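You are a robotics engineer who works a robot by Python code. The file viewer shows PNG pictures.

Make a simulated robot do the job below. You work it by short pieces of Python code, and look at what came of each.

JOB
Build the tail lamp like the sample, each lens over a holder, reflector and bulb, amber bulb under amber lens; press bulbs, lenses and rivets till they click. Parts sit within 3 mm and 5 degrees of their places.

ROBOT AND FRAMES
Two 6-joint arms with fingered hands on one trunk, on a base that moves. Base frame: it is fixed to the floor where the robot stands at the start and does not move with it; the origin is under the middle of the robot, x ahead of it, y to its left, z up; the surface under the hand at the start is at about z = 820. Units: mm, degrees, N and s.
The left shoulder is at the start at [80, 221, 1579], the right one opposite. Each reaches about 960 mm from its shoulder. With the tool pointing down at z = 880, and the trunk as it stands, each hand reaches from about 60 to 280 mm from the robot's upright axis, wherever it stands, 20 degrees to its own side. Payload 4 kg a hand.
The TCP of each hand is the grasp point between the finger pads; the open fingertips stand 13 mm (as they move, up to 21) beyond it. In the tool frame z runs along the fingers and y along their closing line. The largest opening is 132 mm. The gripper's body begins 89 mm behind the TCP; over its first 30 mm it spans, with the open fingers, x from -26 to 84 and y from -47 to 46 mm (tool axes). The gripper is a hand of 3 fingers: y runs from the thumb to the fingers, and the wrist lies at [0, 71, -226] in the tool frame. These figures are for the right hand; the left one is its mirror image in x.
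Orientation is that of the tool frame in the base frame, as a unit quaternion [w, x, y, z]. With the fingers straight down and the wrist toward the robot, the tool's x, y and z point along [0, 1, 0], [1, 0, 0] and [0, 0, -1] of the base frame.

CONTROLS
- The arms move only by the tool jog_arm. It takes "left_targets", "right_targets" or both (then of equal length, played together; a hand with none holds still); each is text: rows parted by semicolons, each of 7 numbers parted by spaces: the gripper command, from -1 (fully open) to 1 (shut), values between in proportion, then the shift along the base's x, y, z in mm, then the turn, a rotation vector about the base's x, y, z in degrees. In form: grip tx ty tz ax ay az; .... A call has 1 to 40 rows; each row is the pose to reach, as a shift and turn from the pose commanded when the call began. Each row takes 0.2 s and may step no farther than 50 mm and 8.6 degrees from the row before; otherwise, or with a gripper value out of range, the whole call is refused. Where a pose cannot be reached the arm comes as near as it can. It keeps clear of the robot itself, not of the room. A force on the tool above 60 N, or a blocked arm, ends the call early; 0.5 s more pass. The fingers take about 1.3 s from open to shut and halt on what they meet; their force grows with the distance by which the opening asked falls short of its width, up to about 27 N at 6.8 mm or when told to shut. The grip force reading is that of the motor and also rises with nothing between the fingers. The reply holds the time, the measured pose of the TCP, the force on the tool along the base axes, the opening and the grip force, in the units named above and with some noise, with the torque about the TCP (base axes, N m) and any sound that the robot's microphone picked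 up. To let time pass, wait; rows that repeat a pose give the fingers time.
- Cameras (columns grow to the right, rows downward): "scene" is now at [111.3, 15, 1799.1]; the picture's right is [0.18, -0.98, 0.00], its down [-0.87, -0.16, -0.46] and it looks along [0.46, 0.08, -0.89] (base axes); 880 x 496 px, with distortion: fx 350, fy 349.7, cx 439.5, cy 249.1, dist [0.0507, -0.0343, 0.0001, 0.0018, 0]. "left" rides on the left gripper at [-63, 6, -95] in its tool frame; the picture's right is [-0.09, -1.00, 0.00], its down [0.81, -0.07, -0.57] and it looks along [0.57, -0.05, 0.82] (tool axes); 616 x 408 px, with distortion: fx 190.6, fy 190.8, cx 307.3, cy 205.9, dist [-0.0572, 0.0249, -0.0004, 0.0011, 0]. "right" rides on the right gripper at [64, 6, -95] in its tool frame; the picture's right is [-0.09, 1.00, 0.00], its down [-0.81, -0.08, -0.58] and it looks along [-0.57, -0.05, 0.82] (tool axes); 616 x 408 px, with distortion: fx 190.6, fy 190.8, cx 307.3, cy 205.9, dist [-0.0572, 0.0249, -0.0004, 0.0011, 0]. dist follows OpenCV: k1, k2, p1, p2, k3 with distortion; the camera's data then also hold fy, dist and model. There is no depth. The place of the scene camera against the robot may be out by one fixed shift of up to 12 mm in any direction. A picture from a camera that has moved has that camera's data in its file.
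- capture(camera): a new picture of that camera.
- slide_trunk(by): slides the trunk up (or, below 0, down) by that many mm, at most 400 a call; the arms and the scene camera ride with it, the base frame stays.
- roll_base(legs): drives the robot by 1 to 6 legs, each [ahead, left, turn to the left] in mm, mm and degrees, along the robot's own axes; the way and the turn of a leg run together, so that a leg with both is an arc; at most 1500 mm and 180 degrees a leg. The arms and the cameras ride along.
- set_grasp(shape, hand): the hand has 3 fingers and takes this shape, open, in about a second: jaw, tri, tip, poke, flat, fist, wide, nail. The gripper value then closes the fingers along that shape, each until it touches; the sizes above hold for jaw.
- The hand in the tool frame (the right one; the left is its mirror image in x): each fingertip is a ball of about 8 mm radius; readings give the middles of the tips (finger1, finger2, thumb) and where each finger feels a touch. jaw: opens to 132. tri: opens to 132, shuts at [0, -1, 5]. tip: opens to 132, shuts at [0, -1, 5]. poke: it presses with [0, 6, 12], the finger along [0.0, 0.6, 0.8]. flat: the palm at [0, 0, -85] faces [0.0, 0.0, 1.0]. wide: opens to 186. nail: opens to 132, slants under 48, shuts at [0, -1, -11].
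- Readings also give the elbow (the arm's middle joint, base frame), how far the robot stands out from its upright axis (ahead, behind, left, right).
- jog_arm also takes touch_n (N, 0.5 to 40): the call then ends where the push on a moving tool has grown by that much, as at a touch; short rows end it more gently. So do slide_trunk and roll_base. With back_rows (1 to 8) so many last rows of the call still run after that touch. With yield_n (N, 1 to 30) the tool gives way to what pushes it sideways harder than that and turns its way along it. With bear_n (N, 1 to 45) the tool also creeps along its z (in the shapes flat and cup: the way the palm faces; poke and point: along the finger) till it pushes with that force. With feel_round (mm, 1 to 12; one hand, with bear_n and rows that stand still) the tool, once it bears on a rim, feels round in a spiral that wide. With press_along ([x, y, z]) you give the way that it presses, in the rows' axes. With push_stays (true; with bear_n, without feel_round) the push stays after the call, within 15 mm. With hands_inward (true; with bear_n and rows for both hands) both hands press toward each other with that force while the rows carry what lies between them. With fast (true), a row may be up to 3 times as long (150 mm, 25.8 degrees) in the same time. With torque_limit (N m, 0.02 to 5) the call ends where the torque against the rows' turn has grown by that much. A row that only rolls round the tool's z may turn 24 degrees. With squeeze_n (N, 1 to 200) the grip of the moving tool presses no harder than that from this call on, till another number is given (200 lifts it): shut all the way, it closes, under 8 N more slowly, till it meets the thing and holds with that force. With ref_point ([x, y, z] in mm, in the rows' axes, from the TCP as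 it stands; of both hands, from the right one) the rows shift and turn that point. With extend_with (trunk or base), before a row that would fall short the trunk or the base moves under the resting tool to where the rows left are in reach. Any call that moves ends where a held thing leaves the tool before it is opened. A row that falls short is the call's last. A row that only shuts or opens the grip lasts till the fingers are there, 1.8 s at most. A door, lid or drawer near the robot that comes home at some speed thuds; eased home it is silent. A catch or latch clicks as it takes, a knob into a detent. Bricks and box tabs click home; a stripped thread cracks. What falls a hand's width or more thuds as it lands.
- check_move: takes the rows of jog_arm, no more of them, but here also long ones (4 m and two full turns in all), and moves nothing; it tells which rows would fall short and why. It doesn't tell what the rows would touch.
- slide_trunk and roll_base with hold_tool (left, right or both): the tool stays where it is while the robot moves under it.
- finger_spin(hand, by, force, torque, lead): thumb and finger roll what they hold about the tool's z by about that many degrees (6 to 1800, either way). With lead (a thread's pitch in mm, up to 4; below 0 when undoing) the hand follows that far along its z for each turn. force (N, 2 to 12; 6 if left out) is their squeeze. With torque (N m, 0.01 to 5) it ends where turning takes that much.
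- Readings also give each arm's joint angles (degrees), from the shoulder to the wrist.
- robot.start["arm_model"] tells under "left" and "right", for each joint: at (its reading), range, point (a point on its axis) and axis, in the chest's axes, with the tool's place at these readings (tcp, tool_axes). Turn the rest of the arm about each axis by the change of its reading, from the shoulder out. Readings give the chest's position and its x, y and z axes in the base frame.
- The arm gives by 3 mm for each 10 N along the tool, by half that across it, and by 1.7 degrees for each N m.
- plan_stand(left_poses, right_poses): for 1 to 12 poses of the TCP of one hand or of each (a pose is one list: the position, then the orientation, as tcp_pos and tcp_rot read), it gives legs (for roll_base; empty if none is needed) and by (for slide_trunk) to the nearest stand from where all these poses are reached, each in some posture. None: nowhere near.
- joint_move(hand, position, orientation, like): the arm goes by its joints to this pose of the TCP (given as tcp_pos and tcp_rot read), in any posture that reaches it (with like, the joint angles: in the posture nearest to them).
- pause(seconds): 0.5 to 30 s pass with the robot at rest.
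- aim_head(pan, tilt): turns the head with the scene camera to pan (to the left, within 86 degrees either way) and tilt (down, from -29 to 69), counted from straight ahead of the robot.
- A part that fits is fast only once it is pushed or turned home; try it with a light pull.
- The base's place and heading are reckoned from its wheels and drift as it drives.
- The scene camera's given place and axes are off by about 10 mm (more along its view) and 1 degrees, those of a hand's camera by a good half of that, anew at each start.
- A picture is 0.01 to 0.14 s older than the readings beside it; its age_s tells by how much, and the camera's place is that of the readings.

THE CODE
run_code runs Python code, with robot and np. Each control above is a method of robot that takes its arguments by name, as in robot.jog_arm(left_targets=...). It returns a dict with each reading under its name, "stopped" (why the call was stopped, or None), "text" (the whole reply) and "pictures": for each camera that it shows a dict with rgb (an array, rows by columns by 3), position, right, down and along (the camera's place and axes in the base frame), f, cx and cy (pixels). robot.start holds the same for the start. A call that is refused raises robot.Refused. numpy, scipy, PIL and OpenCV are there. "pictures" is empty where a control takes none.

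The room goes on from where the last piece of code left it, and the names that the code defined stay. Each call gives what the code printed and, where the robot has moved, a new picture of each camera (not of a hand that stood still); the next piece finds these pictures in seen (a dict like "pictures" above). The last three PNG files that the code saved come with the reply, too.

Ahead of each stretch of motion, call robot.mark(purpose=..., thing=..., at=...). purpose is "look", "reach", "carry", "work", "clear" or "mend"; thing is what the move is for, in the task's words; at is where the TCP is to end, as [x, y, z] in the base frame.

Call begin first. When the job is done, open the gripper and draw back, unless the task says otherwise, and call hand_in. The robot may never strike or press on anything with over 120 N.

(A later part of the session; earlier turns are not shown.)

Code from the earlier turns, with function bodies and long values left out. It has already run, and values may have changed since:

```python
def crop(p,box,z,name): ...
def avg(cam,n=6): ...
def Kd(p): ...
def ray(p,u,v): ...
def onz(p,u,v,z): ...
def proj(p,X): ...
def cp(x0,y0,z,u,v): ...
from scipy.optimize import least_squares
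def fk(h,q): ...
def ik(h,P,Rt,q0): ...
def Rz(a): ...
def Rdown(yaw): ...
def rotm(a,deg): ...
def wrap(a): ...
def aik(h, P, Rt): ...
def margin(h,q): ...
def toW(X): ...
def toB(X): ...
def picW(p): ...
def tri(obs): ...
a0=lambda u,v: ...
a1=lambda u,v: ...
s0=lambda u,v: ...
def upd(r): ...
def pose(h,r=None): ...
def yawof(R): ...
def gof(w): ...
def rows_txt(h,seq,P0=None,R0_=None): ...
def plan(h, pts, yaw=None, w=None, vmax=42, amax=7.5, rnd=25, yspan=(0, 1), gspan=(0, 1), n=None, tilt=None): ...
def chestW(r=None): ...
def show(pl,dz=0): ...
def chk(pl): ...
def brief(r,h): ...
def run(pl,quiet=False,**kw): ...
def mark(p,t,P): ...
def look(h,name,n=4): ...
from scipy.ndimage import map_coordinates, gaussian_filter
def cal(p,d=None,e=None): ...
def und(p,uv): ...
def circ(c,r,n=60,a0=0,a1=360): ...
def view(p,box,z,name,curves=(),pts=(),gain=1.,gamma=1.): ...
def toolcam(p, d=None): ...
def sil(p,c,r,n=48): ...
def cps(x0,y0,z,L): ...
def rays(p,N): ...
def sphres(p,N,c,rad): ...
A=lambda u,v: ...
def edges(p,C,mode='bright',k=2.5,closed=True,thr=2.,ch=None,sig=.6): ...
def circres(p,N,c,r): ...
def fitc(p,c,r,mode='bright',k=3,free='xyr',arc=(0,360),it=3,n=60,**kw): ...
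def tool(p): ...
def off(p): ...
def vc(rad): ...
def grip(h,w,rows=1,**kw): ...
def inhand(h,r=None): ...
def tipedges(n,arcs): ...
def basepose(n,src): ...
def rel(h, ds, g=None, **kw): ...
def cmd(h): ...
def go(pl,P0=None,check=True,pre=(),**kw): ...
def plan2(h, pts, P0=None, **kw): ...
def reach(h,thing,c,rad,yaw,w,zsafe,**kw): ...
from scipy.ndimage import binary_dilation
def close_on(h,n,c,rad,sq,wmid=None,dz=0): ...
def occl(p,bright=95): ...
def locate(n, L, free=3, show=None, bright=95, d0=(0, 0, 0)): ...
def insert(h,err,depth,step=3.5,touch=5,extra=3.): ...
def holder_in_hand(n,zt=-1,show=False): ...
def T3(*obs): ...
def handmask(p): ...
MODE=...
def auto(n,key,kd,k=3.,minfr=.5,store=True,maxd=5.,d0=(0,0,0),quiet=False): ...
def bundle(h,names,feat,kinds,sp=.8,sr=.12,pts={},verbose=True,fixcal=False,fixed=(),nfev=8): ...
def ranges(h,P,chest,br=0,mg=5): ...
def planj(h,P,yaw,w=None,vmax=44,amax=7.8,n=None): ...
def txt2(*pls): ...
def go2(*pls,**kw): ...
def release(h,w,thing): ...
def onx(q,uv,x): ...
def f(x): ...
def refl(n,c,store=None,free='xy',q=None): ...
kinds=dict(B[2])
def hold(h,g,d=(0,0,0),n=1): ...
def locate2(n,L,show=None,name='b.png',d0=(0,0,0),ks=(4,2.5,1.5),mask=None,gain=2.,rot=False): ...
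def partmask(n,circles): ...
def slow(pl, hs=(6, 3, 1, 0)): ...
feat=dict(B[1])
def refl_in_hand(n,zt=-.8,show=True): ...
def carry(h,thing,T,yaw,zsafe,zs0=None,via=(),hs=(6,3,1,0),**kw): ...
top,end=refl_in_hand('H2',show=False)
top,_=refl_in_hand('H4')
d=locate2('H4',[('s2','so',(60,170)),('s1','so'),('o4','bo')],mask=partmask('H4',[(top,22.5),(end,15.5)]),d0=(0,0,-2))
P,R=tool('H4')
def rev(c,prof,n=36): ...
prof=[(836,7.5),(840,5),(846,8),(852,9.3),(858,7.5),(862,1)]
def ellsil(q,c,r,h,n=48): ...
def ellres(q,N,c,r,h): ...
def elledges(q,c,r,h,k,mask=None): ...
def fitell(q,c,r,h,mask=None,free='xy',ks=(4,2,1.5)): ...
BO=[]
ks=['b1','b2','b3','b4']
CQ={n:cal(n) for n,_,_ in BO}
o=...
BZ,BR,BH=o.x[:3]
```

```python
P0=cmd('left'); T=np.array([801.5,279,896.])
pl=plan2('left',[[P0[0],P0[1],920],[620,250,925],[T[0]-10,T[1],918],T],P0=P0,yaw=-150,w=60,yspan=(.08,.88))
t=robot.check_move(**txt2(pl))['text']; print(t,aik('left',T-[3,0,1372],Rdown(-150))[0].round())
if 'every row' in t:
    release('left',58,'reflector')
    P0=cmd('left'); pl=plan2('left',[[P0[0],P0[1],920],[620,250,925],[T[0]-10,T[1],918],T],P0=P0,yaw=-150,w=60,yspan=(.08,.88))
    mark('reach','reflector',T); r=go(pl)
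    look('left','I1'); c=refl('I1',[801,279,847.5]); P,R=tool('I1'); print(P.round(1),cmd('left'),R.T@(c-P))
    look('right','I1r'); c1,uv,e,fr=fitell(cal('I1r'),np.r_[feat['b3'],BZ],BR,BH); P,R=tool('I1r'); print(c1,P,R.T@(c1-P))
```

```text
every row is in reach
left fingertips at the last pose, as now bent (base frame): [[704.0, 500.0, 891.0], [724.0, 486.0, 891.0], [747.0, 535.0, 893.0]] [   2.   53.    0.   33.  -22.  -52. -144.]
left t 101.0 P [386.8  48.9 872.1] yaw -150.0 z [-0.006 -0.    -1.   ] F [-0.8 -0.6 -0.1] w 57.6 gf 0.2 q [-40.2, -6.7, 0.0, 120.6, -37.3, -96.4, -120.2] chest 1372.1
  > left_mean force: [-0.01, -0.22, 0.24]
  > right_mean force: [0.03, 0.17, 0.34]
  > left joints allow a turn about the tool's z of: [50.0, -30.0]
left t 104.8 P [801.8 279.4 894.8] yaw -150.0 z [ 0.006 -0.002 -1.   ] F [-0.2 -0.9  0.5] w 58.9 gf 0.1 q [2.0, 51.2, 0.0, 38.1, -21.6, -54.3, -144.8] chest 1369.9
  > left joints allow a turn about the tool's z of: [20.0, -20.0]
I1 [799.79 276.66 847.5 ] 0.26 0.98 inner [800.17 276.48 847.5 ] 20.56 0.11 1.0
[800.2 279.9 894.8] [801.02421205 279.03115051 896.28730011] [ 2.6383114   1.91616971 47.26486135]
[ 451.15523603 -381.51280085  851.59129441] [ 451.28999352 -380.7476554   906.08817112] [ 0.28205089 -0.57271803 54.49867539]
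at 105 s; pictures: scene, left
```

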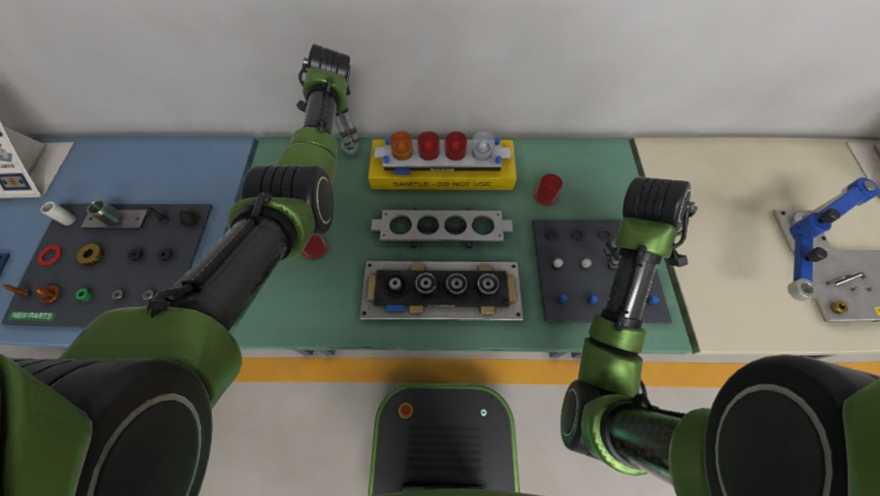

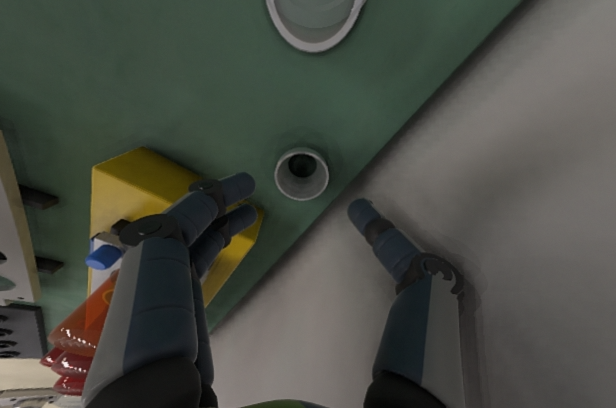

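```python
mark('reach','reflector',[800,277,847])
r=upd(robot.slide_trunk(by=-48)); brief(r,'left'); brief(r,'right')
look('left','I2'); cl=refl('I2',[800,277,847.5]); P,R=tool('I2'); el=R.T@(cl-P); print(P.round(1),el)
look('right','I2r'); q=cal('I2r'); cb,uv,e,fr=fitell(q,np.r_[feat['b3'],BZ],BR,BH); P,R=tool('I2r'); eb=R.T@(cb-P); print(cb,e,fr,P,eb)
cb2,uv,e,fr=fitell(q,cb,BR,BH,free='xyz'); print(R.T@(cb2-P))
view(q,(250,140,370,240),8,'a.png',[ellsil(q,cb,BR,BH)],gain=1.5)
```

```text
left t 106.1 P [800.7 279.5 847.2] yaw -150.0 z [ 0.006 -0.002 -1.   ] F [-0.4  0.2  0.5] w 58.9 gf 0.0 q [2.0, 51.0, 0.0, 38.3, -21.5, -54.4, -144.9] chest 1323.2
right t 106.1 P [ 450.1 -381.6  857.8] yaw 110.0 z [-0.002 -0.002 -1.   ] F [ 1.1 -0.9  0.4] w 38.8 gf 0.0 q [15.4, 0.3, 0.0, 119.4, -31.8, -93.3, -134.7] chest 1323.2
I2 [799.85 277.52 847.5 ] 0.14 0.73 inner [799.86 277.6  847.5 ] 20.84 0.12 1.0
[799.4 280.4 847.8] [2.71341776 0.98314007 0.31063734]
[ 451.65216137 -381.51557456  851.59129441] 0.25 1.0 [ 451.47946332 -381.40893261  859.3660095 ] [-0.13055678 -0.15698407  7.77468346]
[ 0.03786633 -0.14150834  7.46084062]
at 106 s; pictures: scene, right, left, a.png
```

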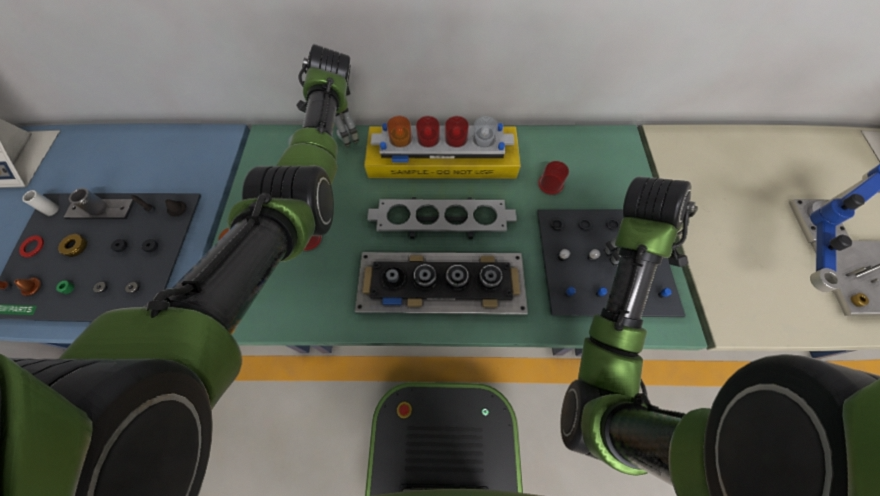

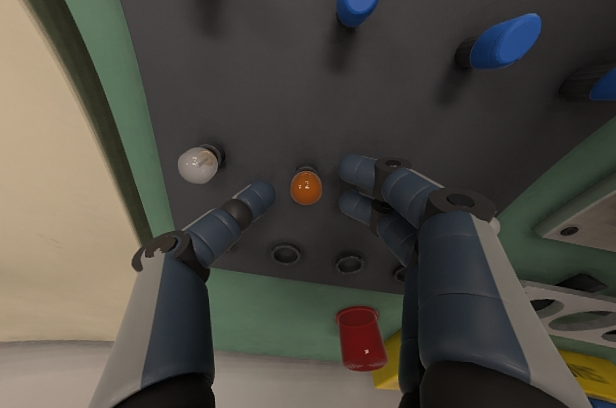

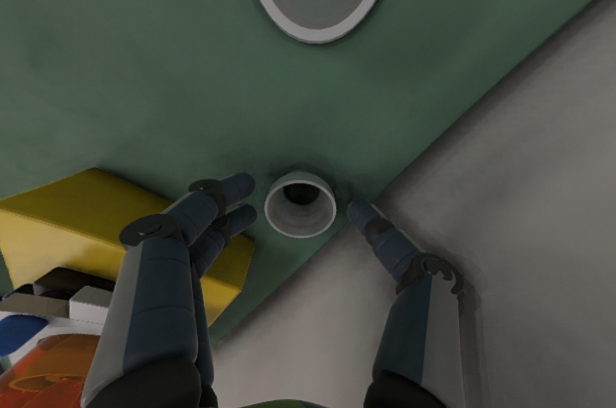

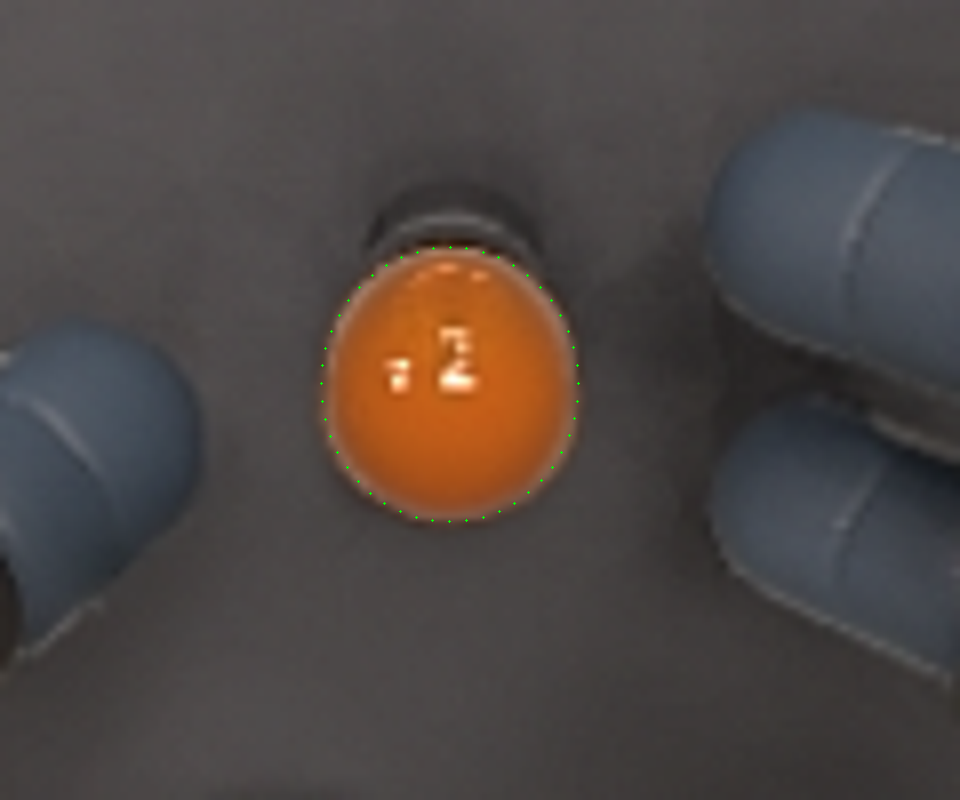

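```python
dl=pose('left')[1]@[2.3,0,.5]; dr=pose('right')[1]@[0,-2.6,2.]
r=go2(hold('left',[gof(55),gof(52),1.],dl),hold('right',[gof(34),gof(30),1.],dr),squeeze_n=12)
look('right','I3r'); q=toolcam('I3r'); cb,uv,e,fr=fitell(q,[0,2.5,5.5],BR,BH,free='xyz',mask=occl(q,300)); print(cb,e,fr)
view(q,(260,145,360,225),10,'a.png',[ellsil(q,cb,BR,BH)],[uv],gain=1.5)
look('left','I3')
```

```text
left t 109.6 P [801.9 276.4 847.4] yaw -150.0 z [ 0.006 -0.002 -1.   ] F [ 0.6 -0.2  0.1] w 38.1 gf 12.1 q [1.8, 51.4, 0.0, 37.8, -21.7, -54.2, -144.5] chest 1323.1
  > left_mean force: [-0.09, 0.06, -0.04]
  > left_touch: [[-11.9, 22.4, 5.3], [8.8, 19.9, 5.3], [-1.4, -20.9, 4.4]]
  > right_mean force: [0.0, -0.13, 0.17]
  > right_touch: [[7.0, 9.0, 4.8], [-8.9, 8.9, 4.0], [-0.6, -5.6, 2.5]]
  > left joints allow a turn about the tool's z of: [20.0, -20.0]
  > right joints allow a turn about the tool's z of: [40.0, -30.0]
right t 109.6 P [ 451.3 -383.4  856.9] yaw 110.0 z [-0.004  0.    -1.   ] F [ 0.3  0.2 -0.8] w 11.5 gf 8.5 q [15.7, 0.5, 0.0, 118.9, -31.6, -92.8, -134.7] chest 1323.1
  > left_mean force: [-0.09, 0.06, -0.04]
  > left_touch: [[-11.9, 22.4, 5.3], [8.8, 19.9, 5.3], [-1.4, -20.9, 4.4]]
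  > right_mean force: [0.0, -0.13, 0.17]
  > right_touch: [[7.0, 9.0, 4.8], [-8.9, 8.9, 4.0], [-0.6, -5.6, 2.5]]
  > left joints allow a turn about the tool's z of: [20.0, -20.0]
  > right joints allow a turn about the tool's z of: [40.0, -30.0]
[0.68373671 4.00495865 3.37660489] 0.27 0.5
at 110 s; pictures: scene, right, left, a.png
```

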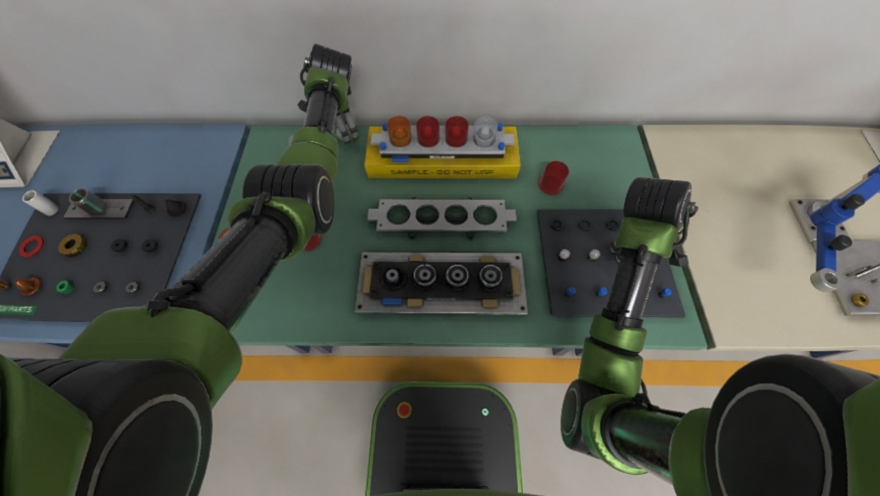

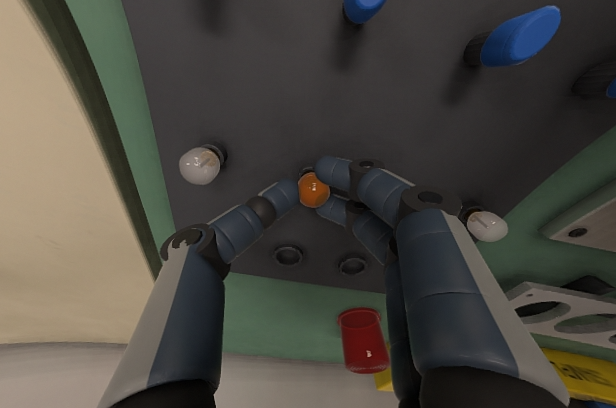

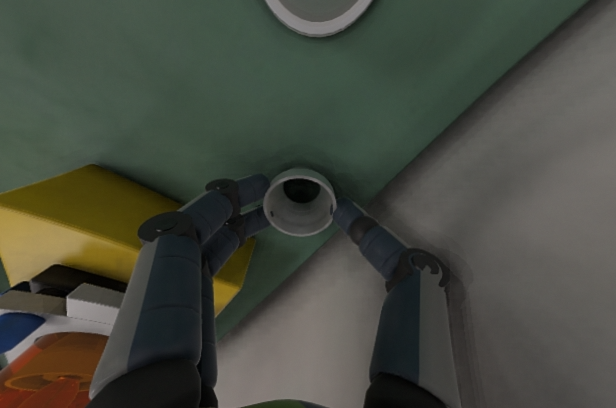

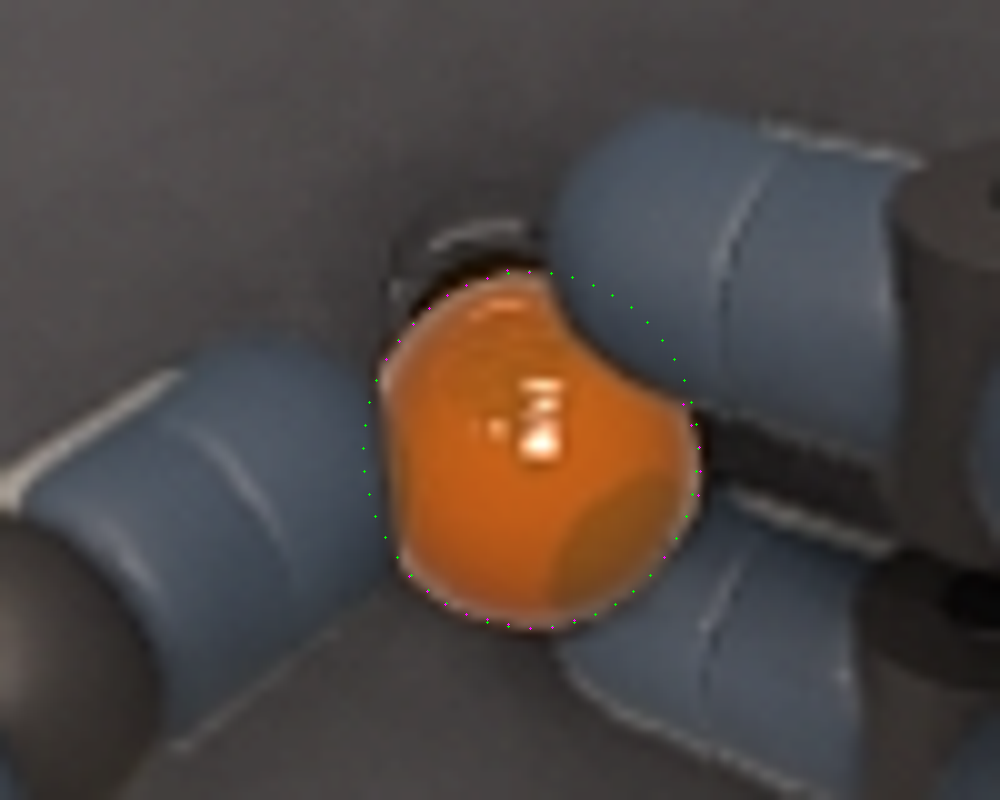

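```python
mark('carry','reflector',pose('left')[0]+[0,0,110])
r=upd(robot.slide_trunk(by=110)); brief(r,'left'); brief(r,'right')
look('right','I4r')
P0=cmd('left'); T=np.r_[feat['s1']+[.3,.3],902]-Rdown(-145)@[0,1.2,0]
pl=slow(plan2('left',[[650,255,945],T+[0,0,10]],P0=P0,yaw=-145,rnd=60))
mark('carry','reflector',T); r=go(pl)
look('left','I4'); top,end=refl_in_hand('I4')
d=locate2('I4',[('s1','so',(30,190)),('o3','bo'),('o4','bo')],show=(230,40,440,270),mask=partmask('I4',[(top,22.5),(end,15.5)]),d0=(0,0,-2))
P,R=tool('I4'); err=P+R@end-d-np.r_[feat['s1'],871.7]; print('err',err,'true-cmd',P-d-cmd('left'))
q=toolcam('I4r'); cb,uv,e,fr=fitell(q,[0,3.5,4.5],BR,BH,free='xyz',mask=occl(q,300)); print(cb,e,fr)
view(q,(280,145,345,215),14,'c.png',[ellsil(q,cb,BR,BH),circ(cb+[0,0,21.5],5)],gain=1.5)
```

```text
left t 111.6 P [801.2 277.  957.5] yaw -150.0 z [ 0.005 -0.004 -1.   ] F [-0.8 -0.   0.3] w 38.0 gf 11.8 q [1.8, 51.3, 0.0, 37.9, -21.7, -54.3, -144.5] chest 1432.4
  > left_touch: [[-10.7, 22.2, 6.1], [8.7, 19.4, 5.6], [-0.3, -20.8, 3.7]]
  > right_touch: [[7.7, 10.6, 3.7], [-8.6, 8.8, 3.7], [-0.2, -5.7, 3.4]]
right t 111.6 P [ 451.9 -384.2  966. ] yaw 110.0 z [-0.004  0.    -1.   ] F [ 0.8 -0.5  0.1] w 11.4 gf 8.6 q [15.8, 0.4, 0.0, 118.9, -31.6, -92.7, -134.8] chest 1432.4
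  > left_touch: [[-10.7, 22.2, 6.1], [8.7, 19.4, 5.6], [-0.3, -20.8, 3.7]]
  > right_touch: [[7.7, 10.6, 3.7], [-8.6, 8.8, 3.7], [-0.2, -5.7, 3.4]]
left t 116.0 P [385.7 116.3 903.3] yaw -145.3 z [-0.003  0.005 -1.   ] F [ 1.  -0.7 -0.6] w 38.2 gf 12.2 q [-30.4, -13.2, 0.0, 121.2, -35.8, -89.0, -120.7] chest 1433.0
  > left_touch: [[-10.3, 22.8, 4.9], [8.6, 19.7, 4.4], [-1.1, -21.4, 3.7]]
  > right_touch: [[6.8, 9.7, 4.4], [-7.3, 8.5, 3.4], [-0.8, -6.3, 3.1]]
  > left joints allow a turn about the tool's z of: [40.0, -40.0]
rim [-0.31  1.34 -0.8 ] 20.87 0.21 0.93 bore [ 0.22  1.21 26.5 ] 0.2 1.0
shift [-0.95  0.68 -0.38] n 90 in 0.84
   s1so [ 0.4 -0.1] 41   o3bo [-0.1  0.4] 24   o4bo [-0.2 -0.2] 24
err [ 0.39809339 -0.66540274  2.6640162 ] true-cmd [ 0.08461104 -0.68275335 -1.0481816 ]
[0.53174864 3.51332911 3.39082019] 0.24 0.58
at 116 s; pictures: scene, right, left, a.png, b.png, c.png
```

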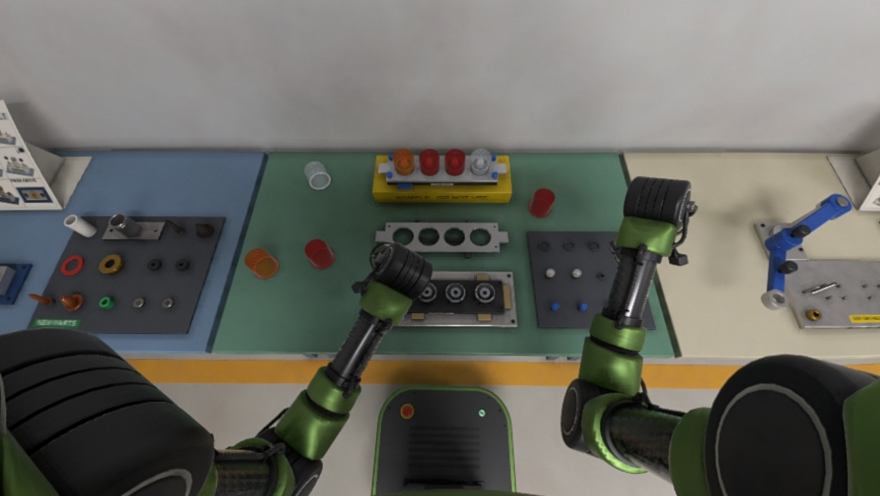

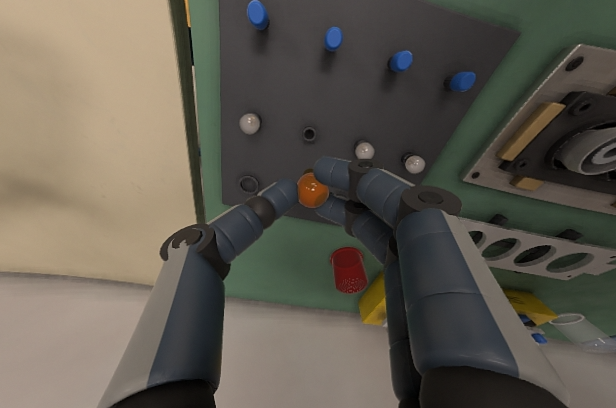

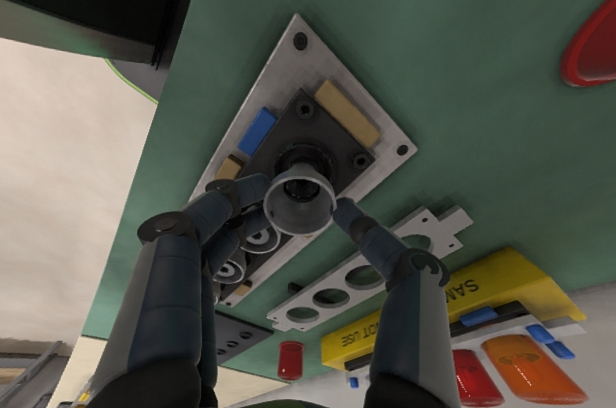

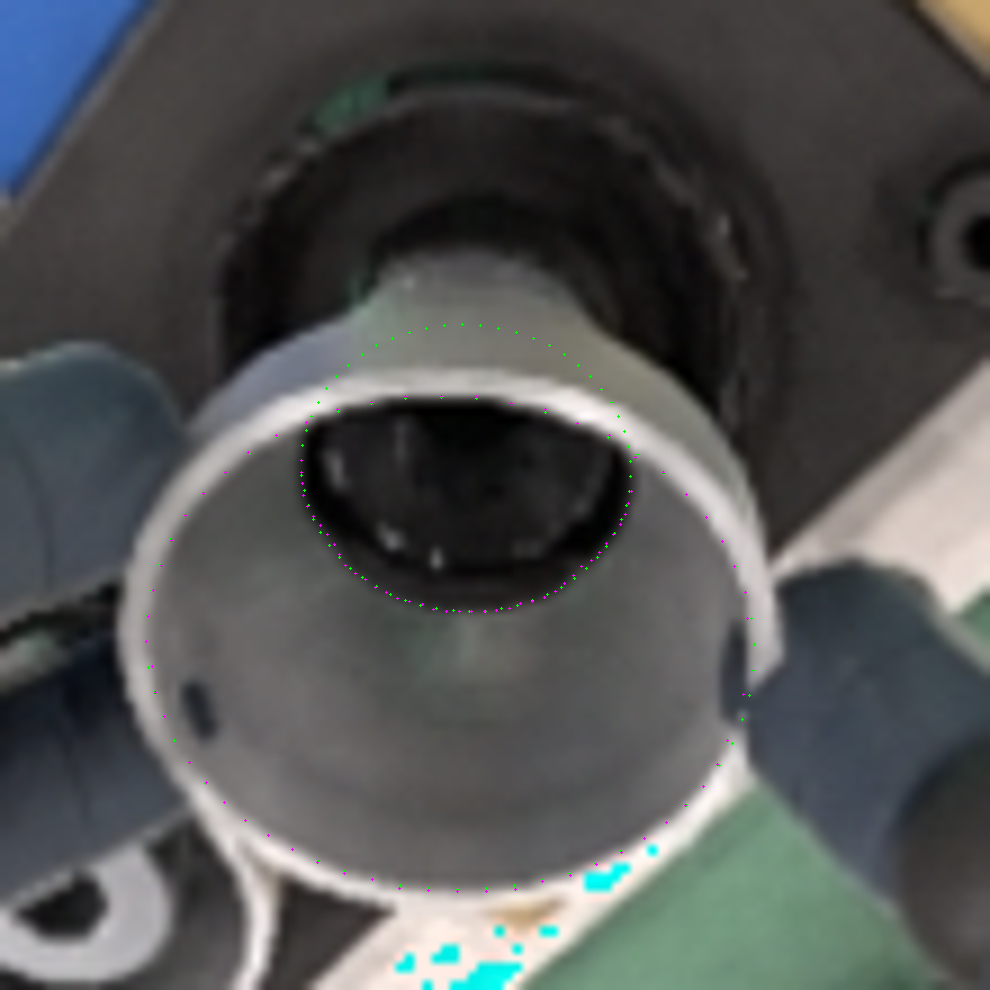

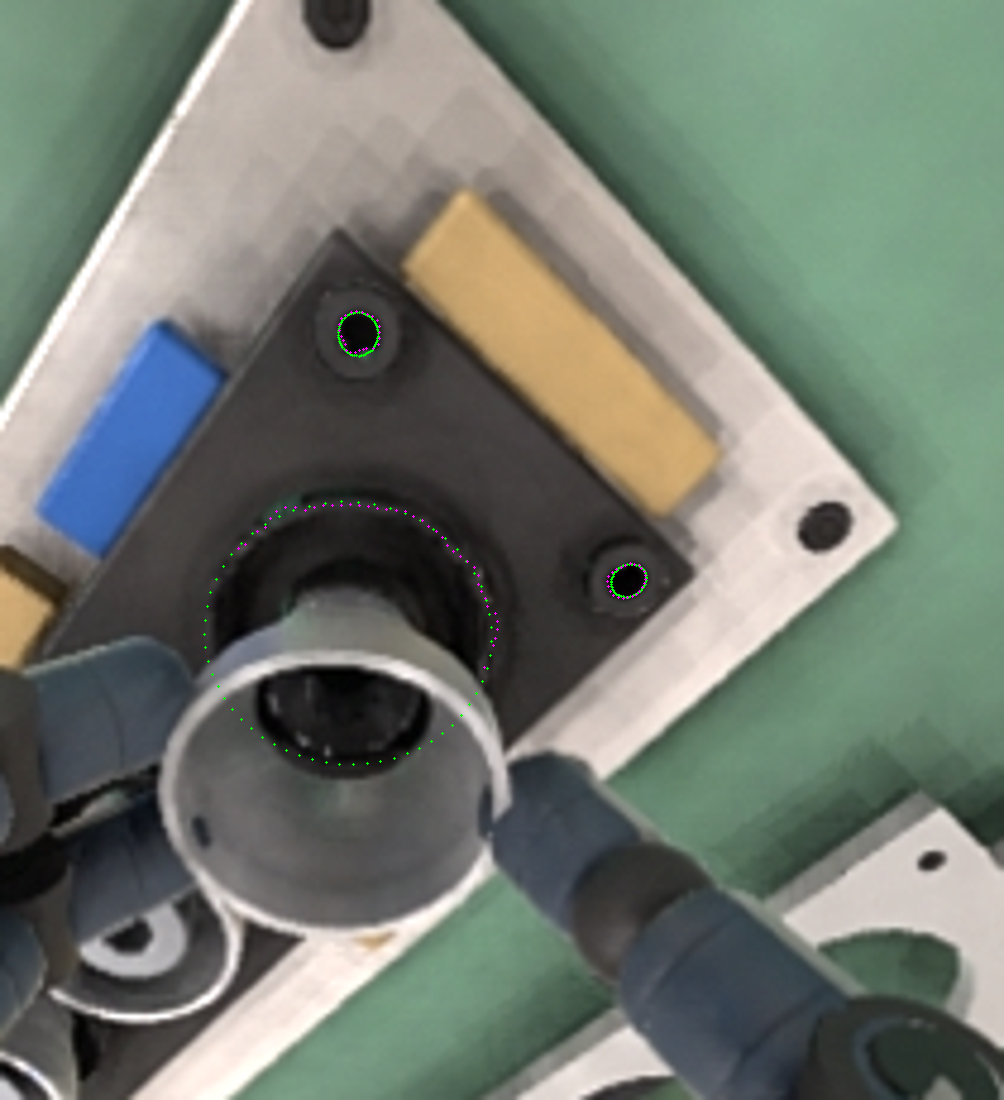

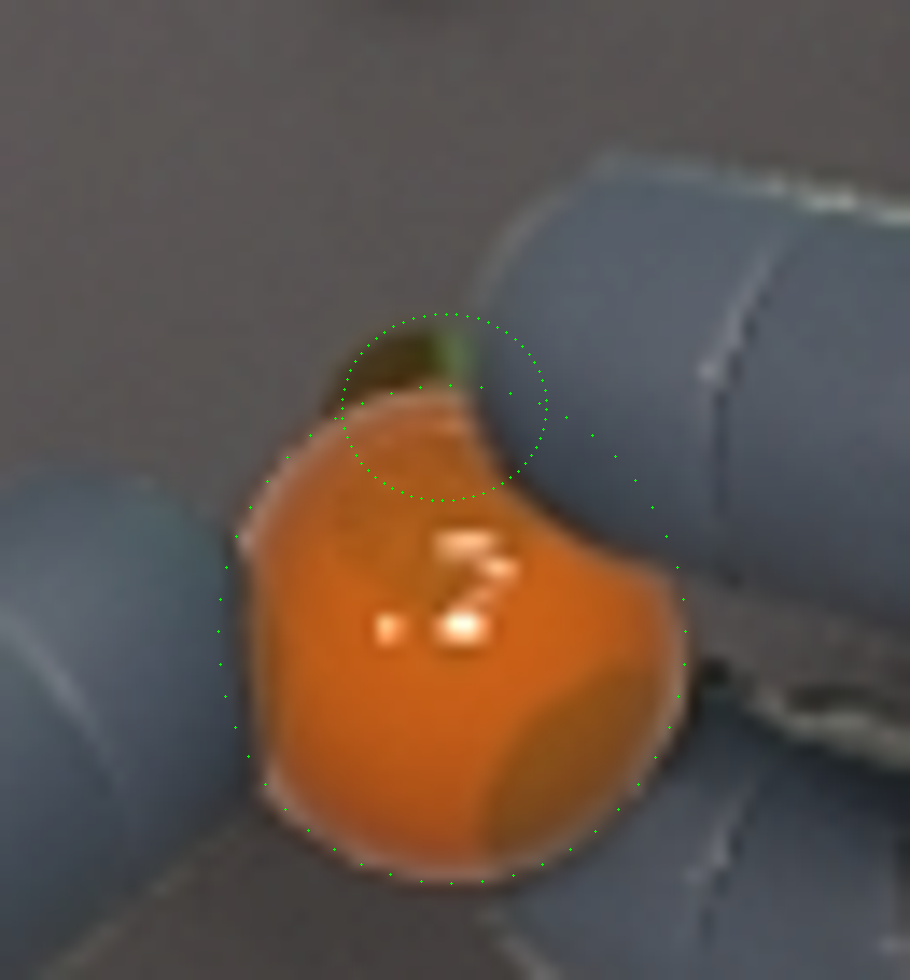

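```python
r=insert('left',[.2,-.15,3.5],27.3,touch=5,step=4.5)
p=look('left','I5'); top,_=refl_in_hand('I5',show=False)
d=locate2('I5',[('s1','so',(60,180)),('o3','bo'),('o4','bo')],mask=partmask('I5',[(top,22.5),(end,15.5)]),d0=(0,0,-1))
P,R=tool('I5'); err=P+R@end-d-np.r_[feat['s1'],857.7]; print('err',err,'true-cmd',P-d-cmd('left'))
```

```text
left t 118.7 P [386.5 116.2 870.8] yaw -145.3 z [-0.003  0.005 -1.   ] F [ 0.5 -1.3  0. ] w 38.5 gf 12.1 q [-30.4, -13.9, 0.0, 116.5, -35.9, -84.6, -117.5] chest 1432.9
  > left_touch: [[-11.6, 22.0, 4.5], [9.2, 19.9, 5.2], [-1.3, -20.5, 3.4]]
  > right_touch: [[7.0, 9.8, 4.3], [-7.9, 9.7, 3.5], [-0.7, -6.1, 3.6]]
  > left joints allow a turn about the tool's z of: [40.0, -40.0]
  > stopped in row 9 (left hand): the force on the tool changed by as much as was asked; the commanded pose now lies on the row's line, as far along as the tool got
  STOPPED stopped in row 9 (left hand): the force on the tool changed by as much as was asked; the commanded pose now lies on the row's line, as far along as the tool got
rim [-0.21  1.36 -0.8 ] 20.88 0.21 1.0 bore [-2.15  2.33 26.5 ] 0.29 0.38
shift [-1.45  2.5  -0.17] n 88 in 0.81
   s1so [0.5 0.2] 39   o3bo [-0.  -0.1] 24   o4bo [-0.1  0.1] 24
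err [  1.15655581  -1.45421457 -13.67714433] true-cmd [ 1.04306242 -1.90738965 -0.05660891]
at 119 s; pictures: scene, left
```

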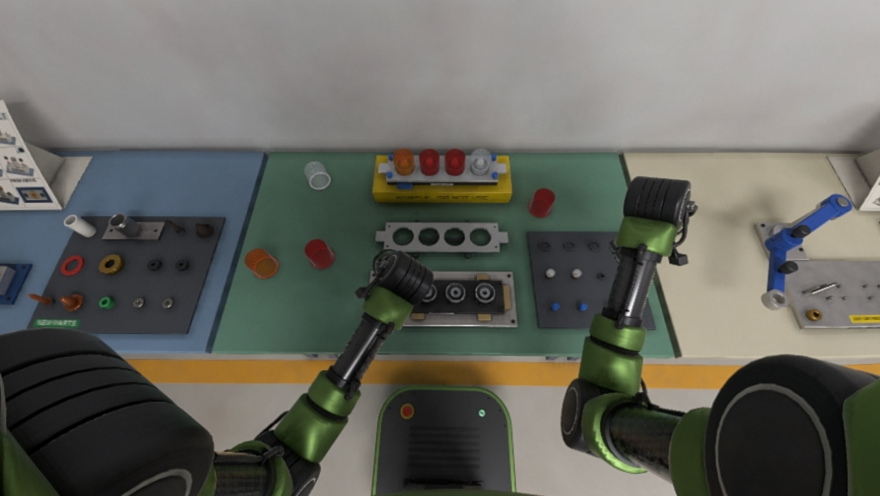

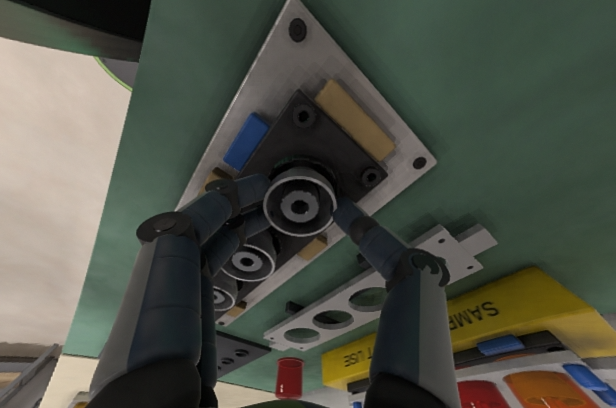

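```python
release('left',58,'reflector')
P0=cmd('right'); T=np.r_[feat['s1'],901.5]-Rdown(165)@[0,2.5,0]
pR=plan2('right',[T+[0,-60,18],T+[0,0,10]],P0=P0,yaw=165,yspan=(0,.92)); N=len(pR['seq']); pR=slow(pR)
P0=cmd('left'); TL=np.array([738,377,930.])
pL=plan2('left',[P0+[0,0,50],TL],P0=P0,yaw=-135,w=78,yspan=(.1,1),gspan=(.15,.9))
print(N,len(pL['seq']))
mark('carry','amber bulb',T); r=go2(pR,pL)
look('right','J1'); look('left','J1l')
view(cal('J1'),(265,130,355,230),10,'a.png',gain=1.6)
```

```text
left t 119.9 P [386.3 116.1 870.7] yaw -145.3 z [-0.003  0.005 -1.   ] F [ 0.3 -0.2  0.4] w 57.2 gf 0.0 q [-30.5, -13.9, 0.0, 116.5, -35.9, -84.6, -117.4] chest 1433.0
  > left_mean force: [-0.11, 0.06, 0.49]
  > right_mean force: [0.21, -0.06, -0.22]
  > right_touch: [[7.3, 10.1, 3.8], [-8.4, 9.3, 4.9], [-0.7, -6.3, 3.4]]
  > left joints allow a turn about the tool's z of: [40.0, -40.0]
14 14
right t 124.6 P [389.1 115.8 901.8] yaw 165.0 z [ 0.004  0.004 -1.   ] F [-0.3  0.3 -0.4] w 10.4 gf 8.5 q [-56.0, 7.6, 0.0, 99.2, -37.6, -91.0, -114.9] chest 1432.6
  > right_touch: [[5.5, 9.4, 3.2], [-8.8, 8.8, 3.8], [-0.9, -6.1, 3.9]]
  > left joints allow a turn about the tool's z of: [20.0, -40.0]
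  > right joints allow a turn about the tool's z of: [40.0, -50.0]
left t 124.6 P [739.6 377.1 929.8] yaw -134.9 z [ 0.003 -0.002 -1.   ] F [-0.4  0.2 -0.4] w 75.9 gf 0.1 q [9.8, 40.4, 0.0, 53.6, -24.7, -61.7, -139.1] chest 1432.6
  > right_touch: [[5.5, 9.4, 3.2], [-8.8, 8.8, 3.8], [-0.9, -6.1, 3.9]]
  > left joints allow a turn about the tool's z of: [20.0, -40.0]
  > right joints allow a turn about the tool's z of: [40.0, -50.0]
at 125 s; pictures: scene, right, left, a.png
```

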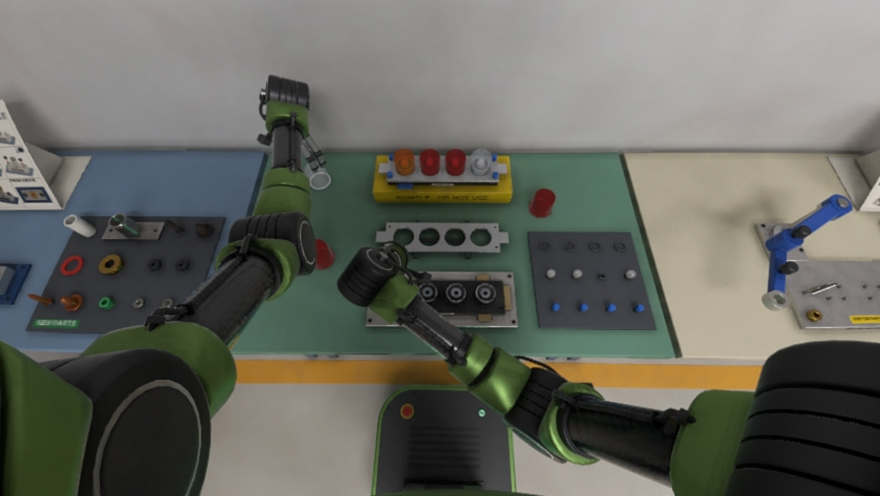

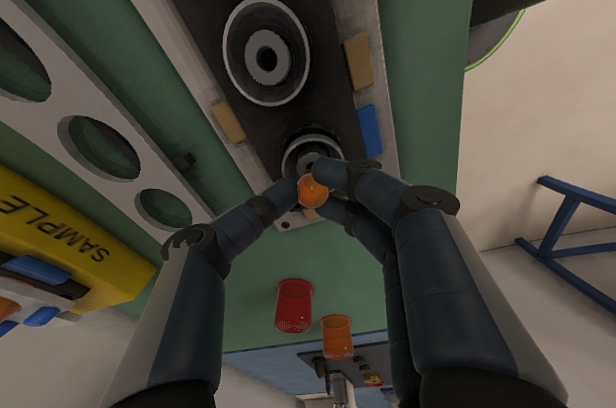

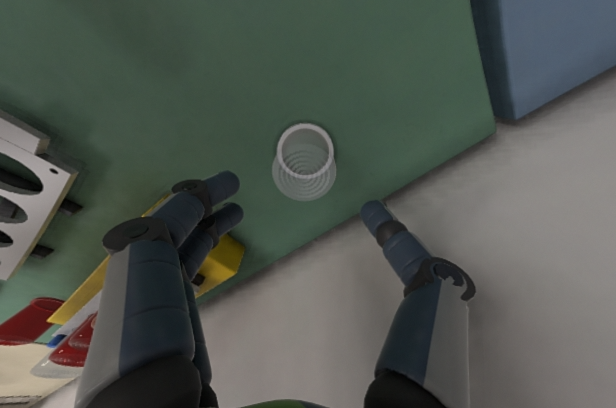

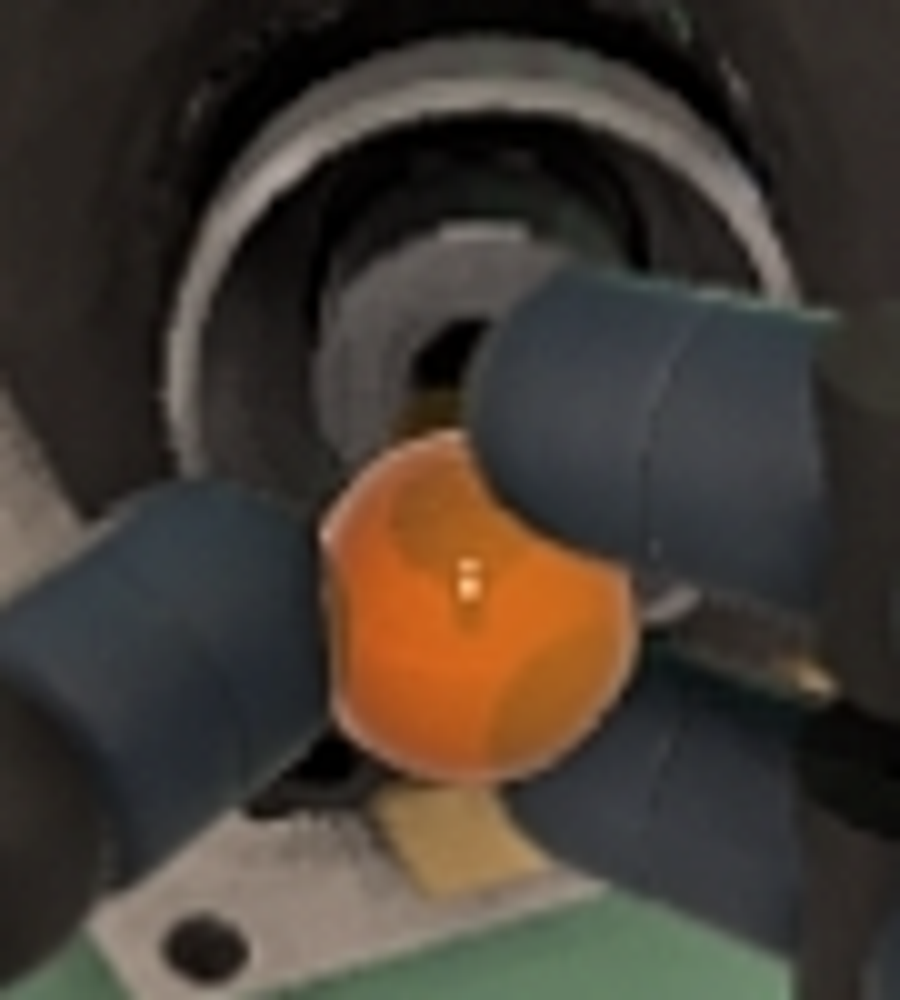

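```python
kinds['fs']=np.array([871.8,20.7]); MODE['fs']=('dark',[1,0,0]); kinds['hb']=np.array([871.65,5.45]); MODE['hb']=('dark',[1,0,0])
def blue(p,it=1):
    im=gaussian_filter(p['rgb'].astype(float),(.8,.8,0)); return binary_dilation((im[...,2]>im[...,0]+7)&(im[...,2]>im[...,1]),iterations=it)
def bulb_in_hand(n,show=True,mode='any',arc=(-80,5),k=2.5,c0=(0,3.5,4.3)):
    q=toolcam(n); m=blue(q,2)
    cb,uv,e,fr=fitell(q,c0,BR,BH,free='yz',mask=m)
    c=cb+[0,-.5,21.5]
    for kk in (k,1.5,1.2):
        u2=edges(q,circ(c,5.,24,*arc),mode,kk,closed=False,thr=2,sig=.5); N=und(q,u2)
        o=least_squares(lambda x:np.r_[circres(q,N,[x[0],x[1],c[2]],5.),(x-cb[:2])*.15],c[:2],loss='cauchy',f_scale=.3); c[:2]=o.x
    print('glass',cb.round(2),e,fr,'end',c.round(2),len(u2))
    if show: view(q,(285,150,340,212),15,'a.png',[ellsil(q,cb,BR,BH),circ(c,5)],[u2],gain=2)
    return cb,c
bulb_in_hand('I4r',show=False)
cb,end=bulb_in_hand('J1')
def aim_bulb(n,k,L,cb,end,arc=(215,350),show=(220,0,380,230)):
    pm=partmask(n,[(cb+[0,0,-6],9),(cb,10),(end,5)])
    d=locate2(n,L,mask=pm,show=show); q=cal(n); P,R=tool(n)
    out=[]
    for kd,kk,a in (('hs',2.,(arc[0]+15,arc[1]+25)),('hb',2.,(arc[0]+55,arc[1]))):
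        c=np.r_[feat[k],871.65]+d; m=pm|blue(q,1); x0=c[:2].copy()
        for it in range(3):
            uv=edges(q,circ(c,kinds[kd][1],30,*a),MODE[kd][0],kk if it==0 else 1.3,closed=False,ch=[1,0,0],thr=3); uv=uv[~m[np.round(uv[:,1]).astype(int),np.round(uv[:,0]).astype(int)]]
            if len(uv)<4: break
            N=und(q,uv); o=least_squares(lambda x:np.r_[circres(q,N,[*x,c[2]],kinds[kd][1]),(x-x0)*.3],c[:2],loss='cauchy',f_scale=.3); c[:2]=o.x
        print(kd,'holder off centre',(c[:2]-x0).round(2),len(uv)); out.append(c)
    c=(out[0]*2+out[1])/3; err=P+R@end-c; print('err',err.round(2),'true-cmd',(P-d-cmd('right')).round(2))
    view(q,(275,135,345,205),13,'c.png',[circ(out[0],11.9),circ(out[1],5.45),circ(P+R@end,5)],gain=2.2)
    return err
err=aim_bulb('J1','s1',[('s2','hs'),('s2','fs'),('s1','fs',(200,380))],cb,end)
```

```text
glass [0.   3.42 4.22] 0.31 0.67 end [-0.59  2.42 25.72] 21
glass [0.   3.33 3.88] 0.29 0.65 end [-0.5   2.75 25.38] 21
shift [-0.42  0.87  2.69] n 134 in 0.8
   s2hs [-0.1  0.3] 46   s2fs [ 0.1 -0.2] 47   s1fs [-0.6  0.4] 40
hs holder off centre [-0.73 -0.82] 26
hb holder off centre [-0.78 -0.79] 20
err [2.92 2.24 3.67] true-cmd [ 2.01  0.92 -1.1 ]
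at 125 s; pictures: scene, a.png, b.png, c.png
```

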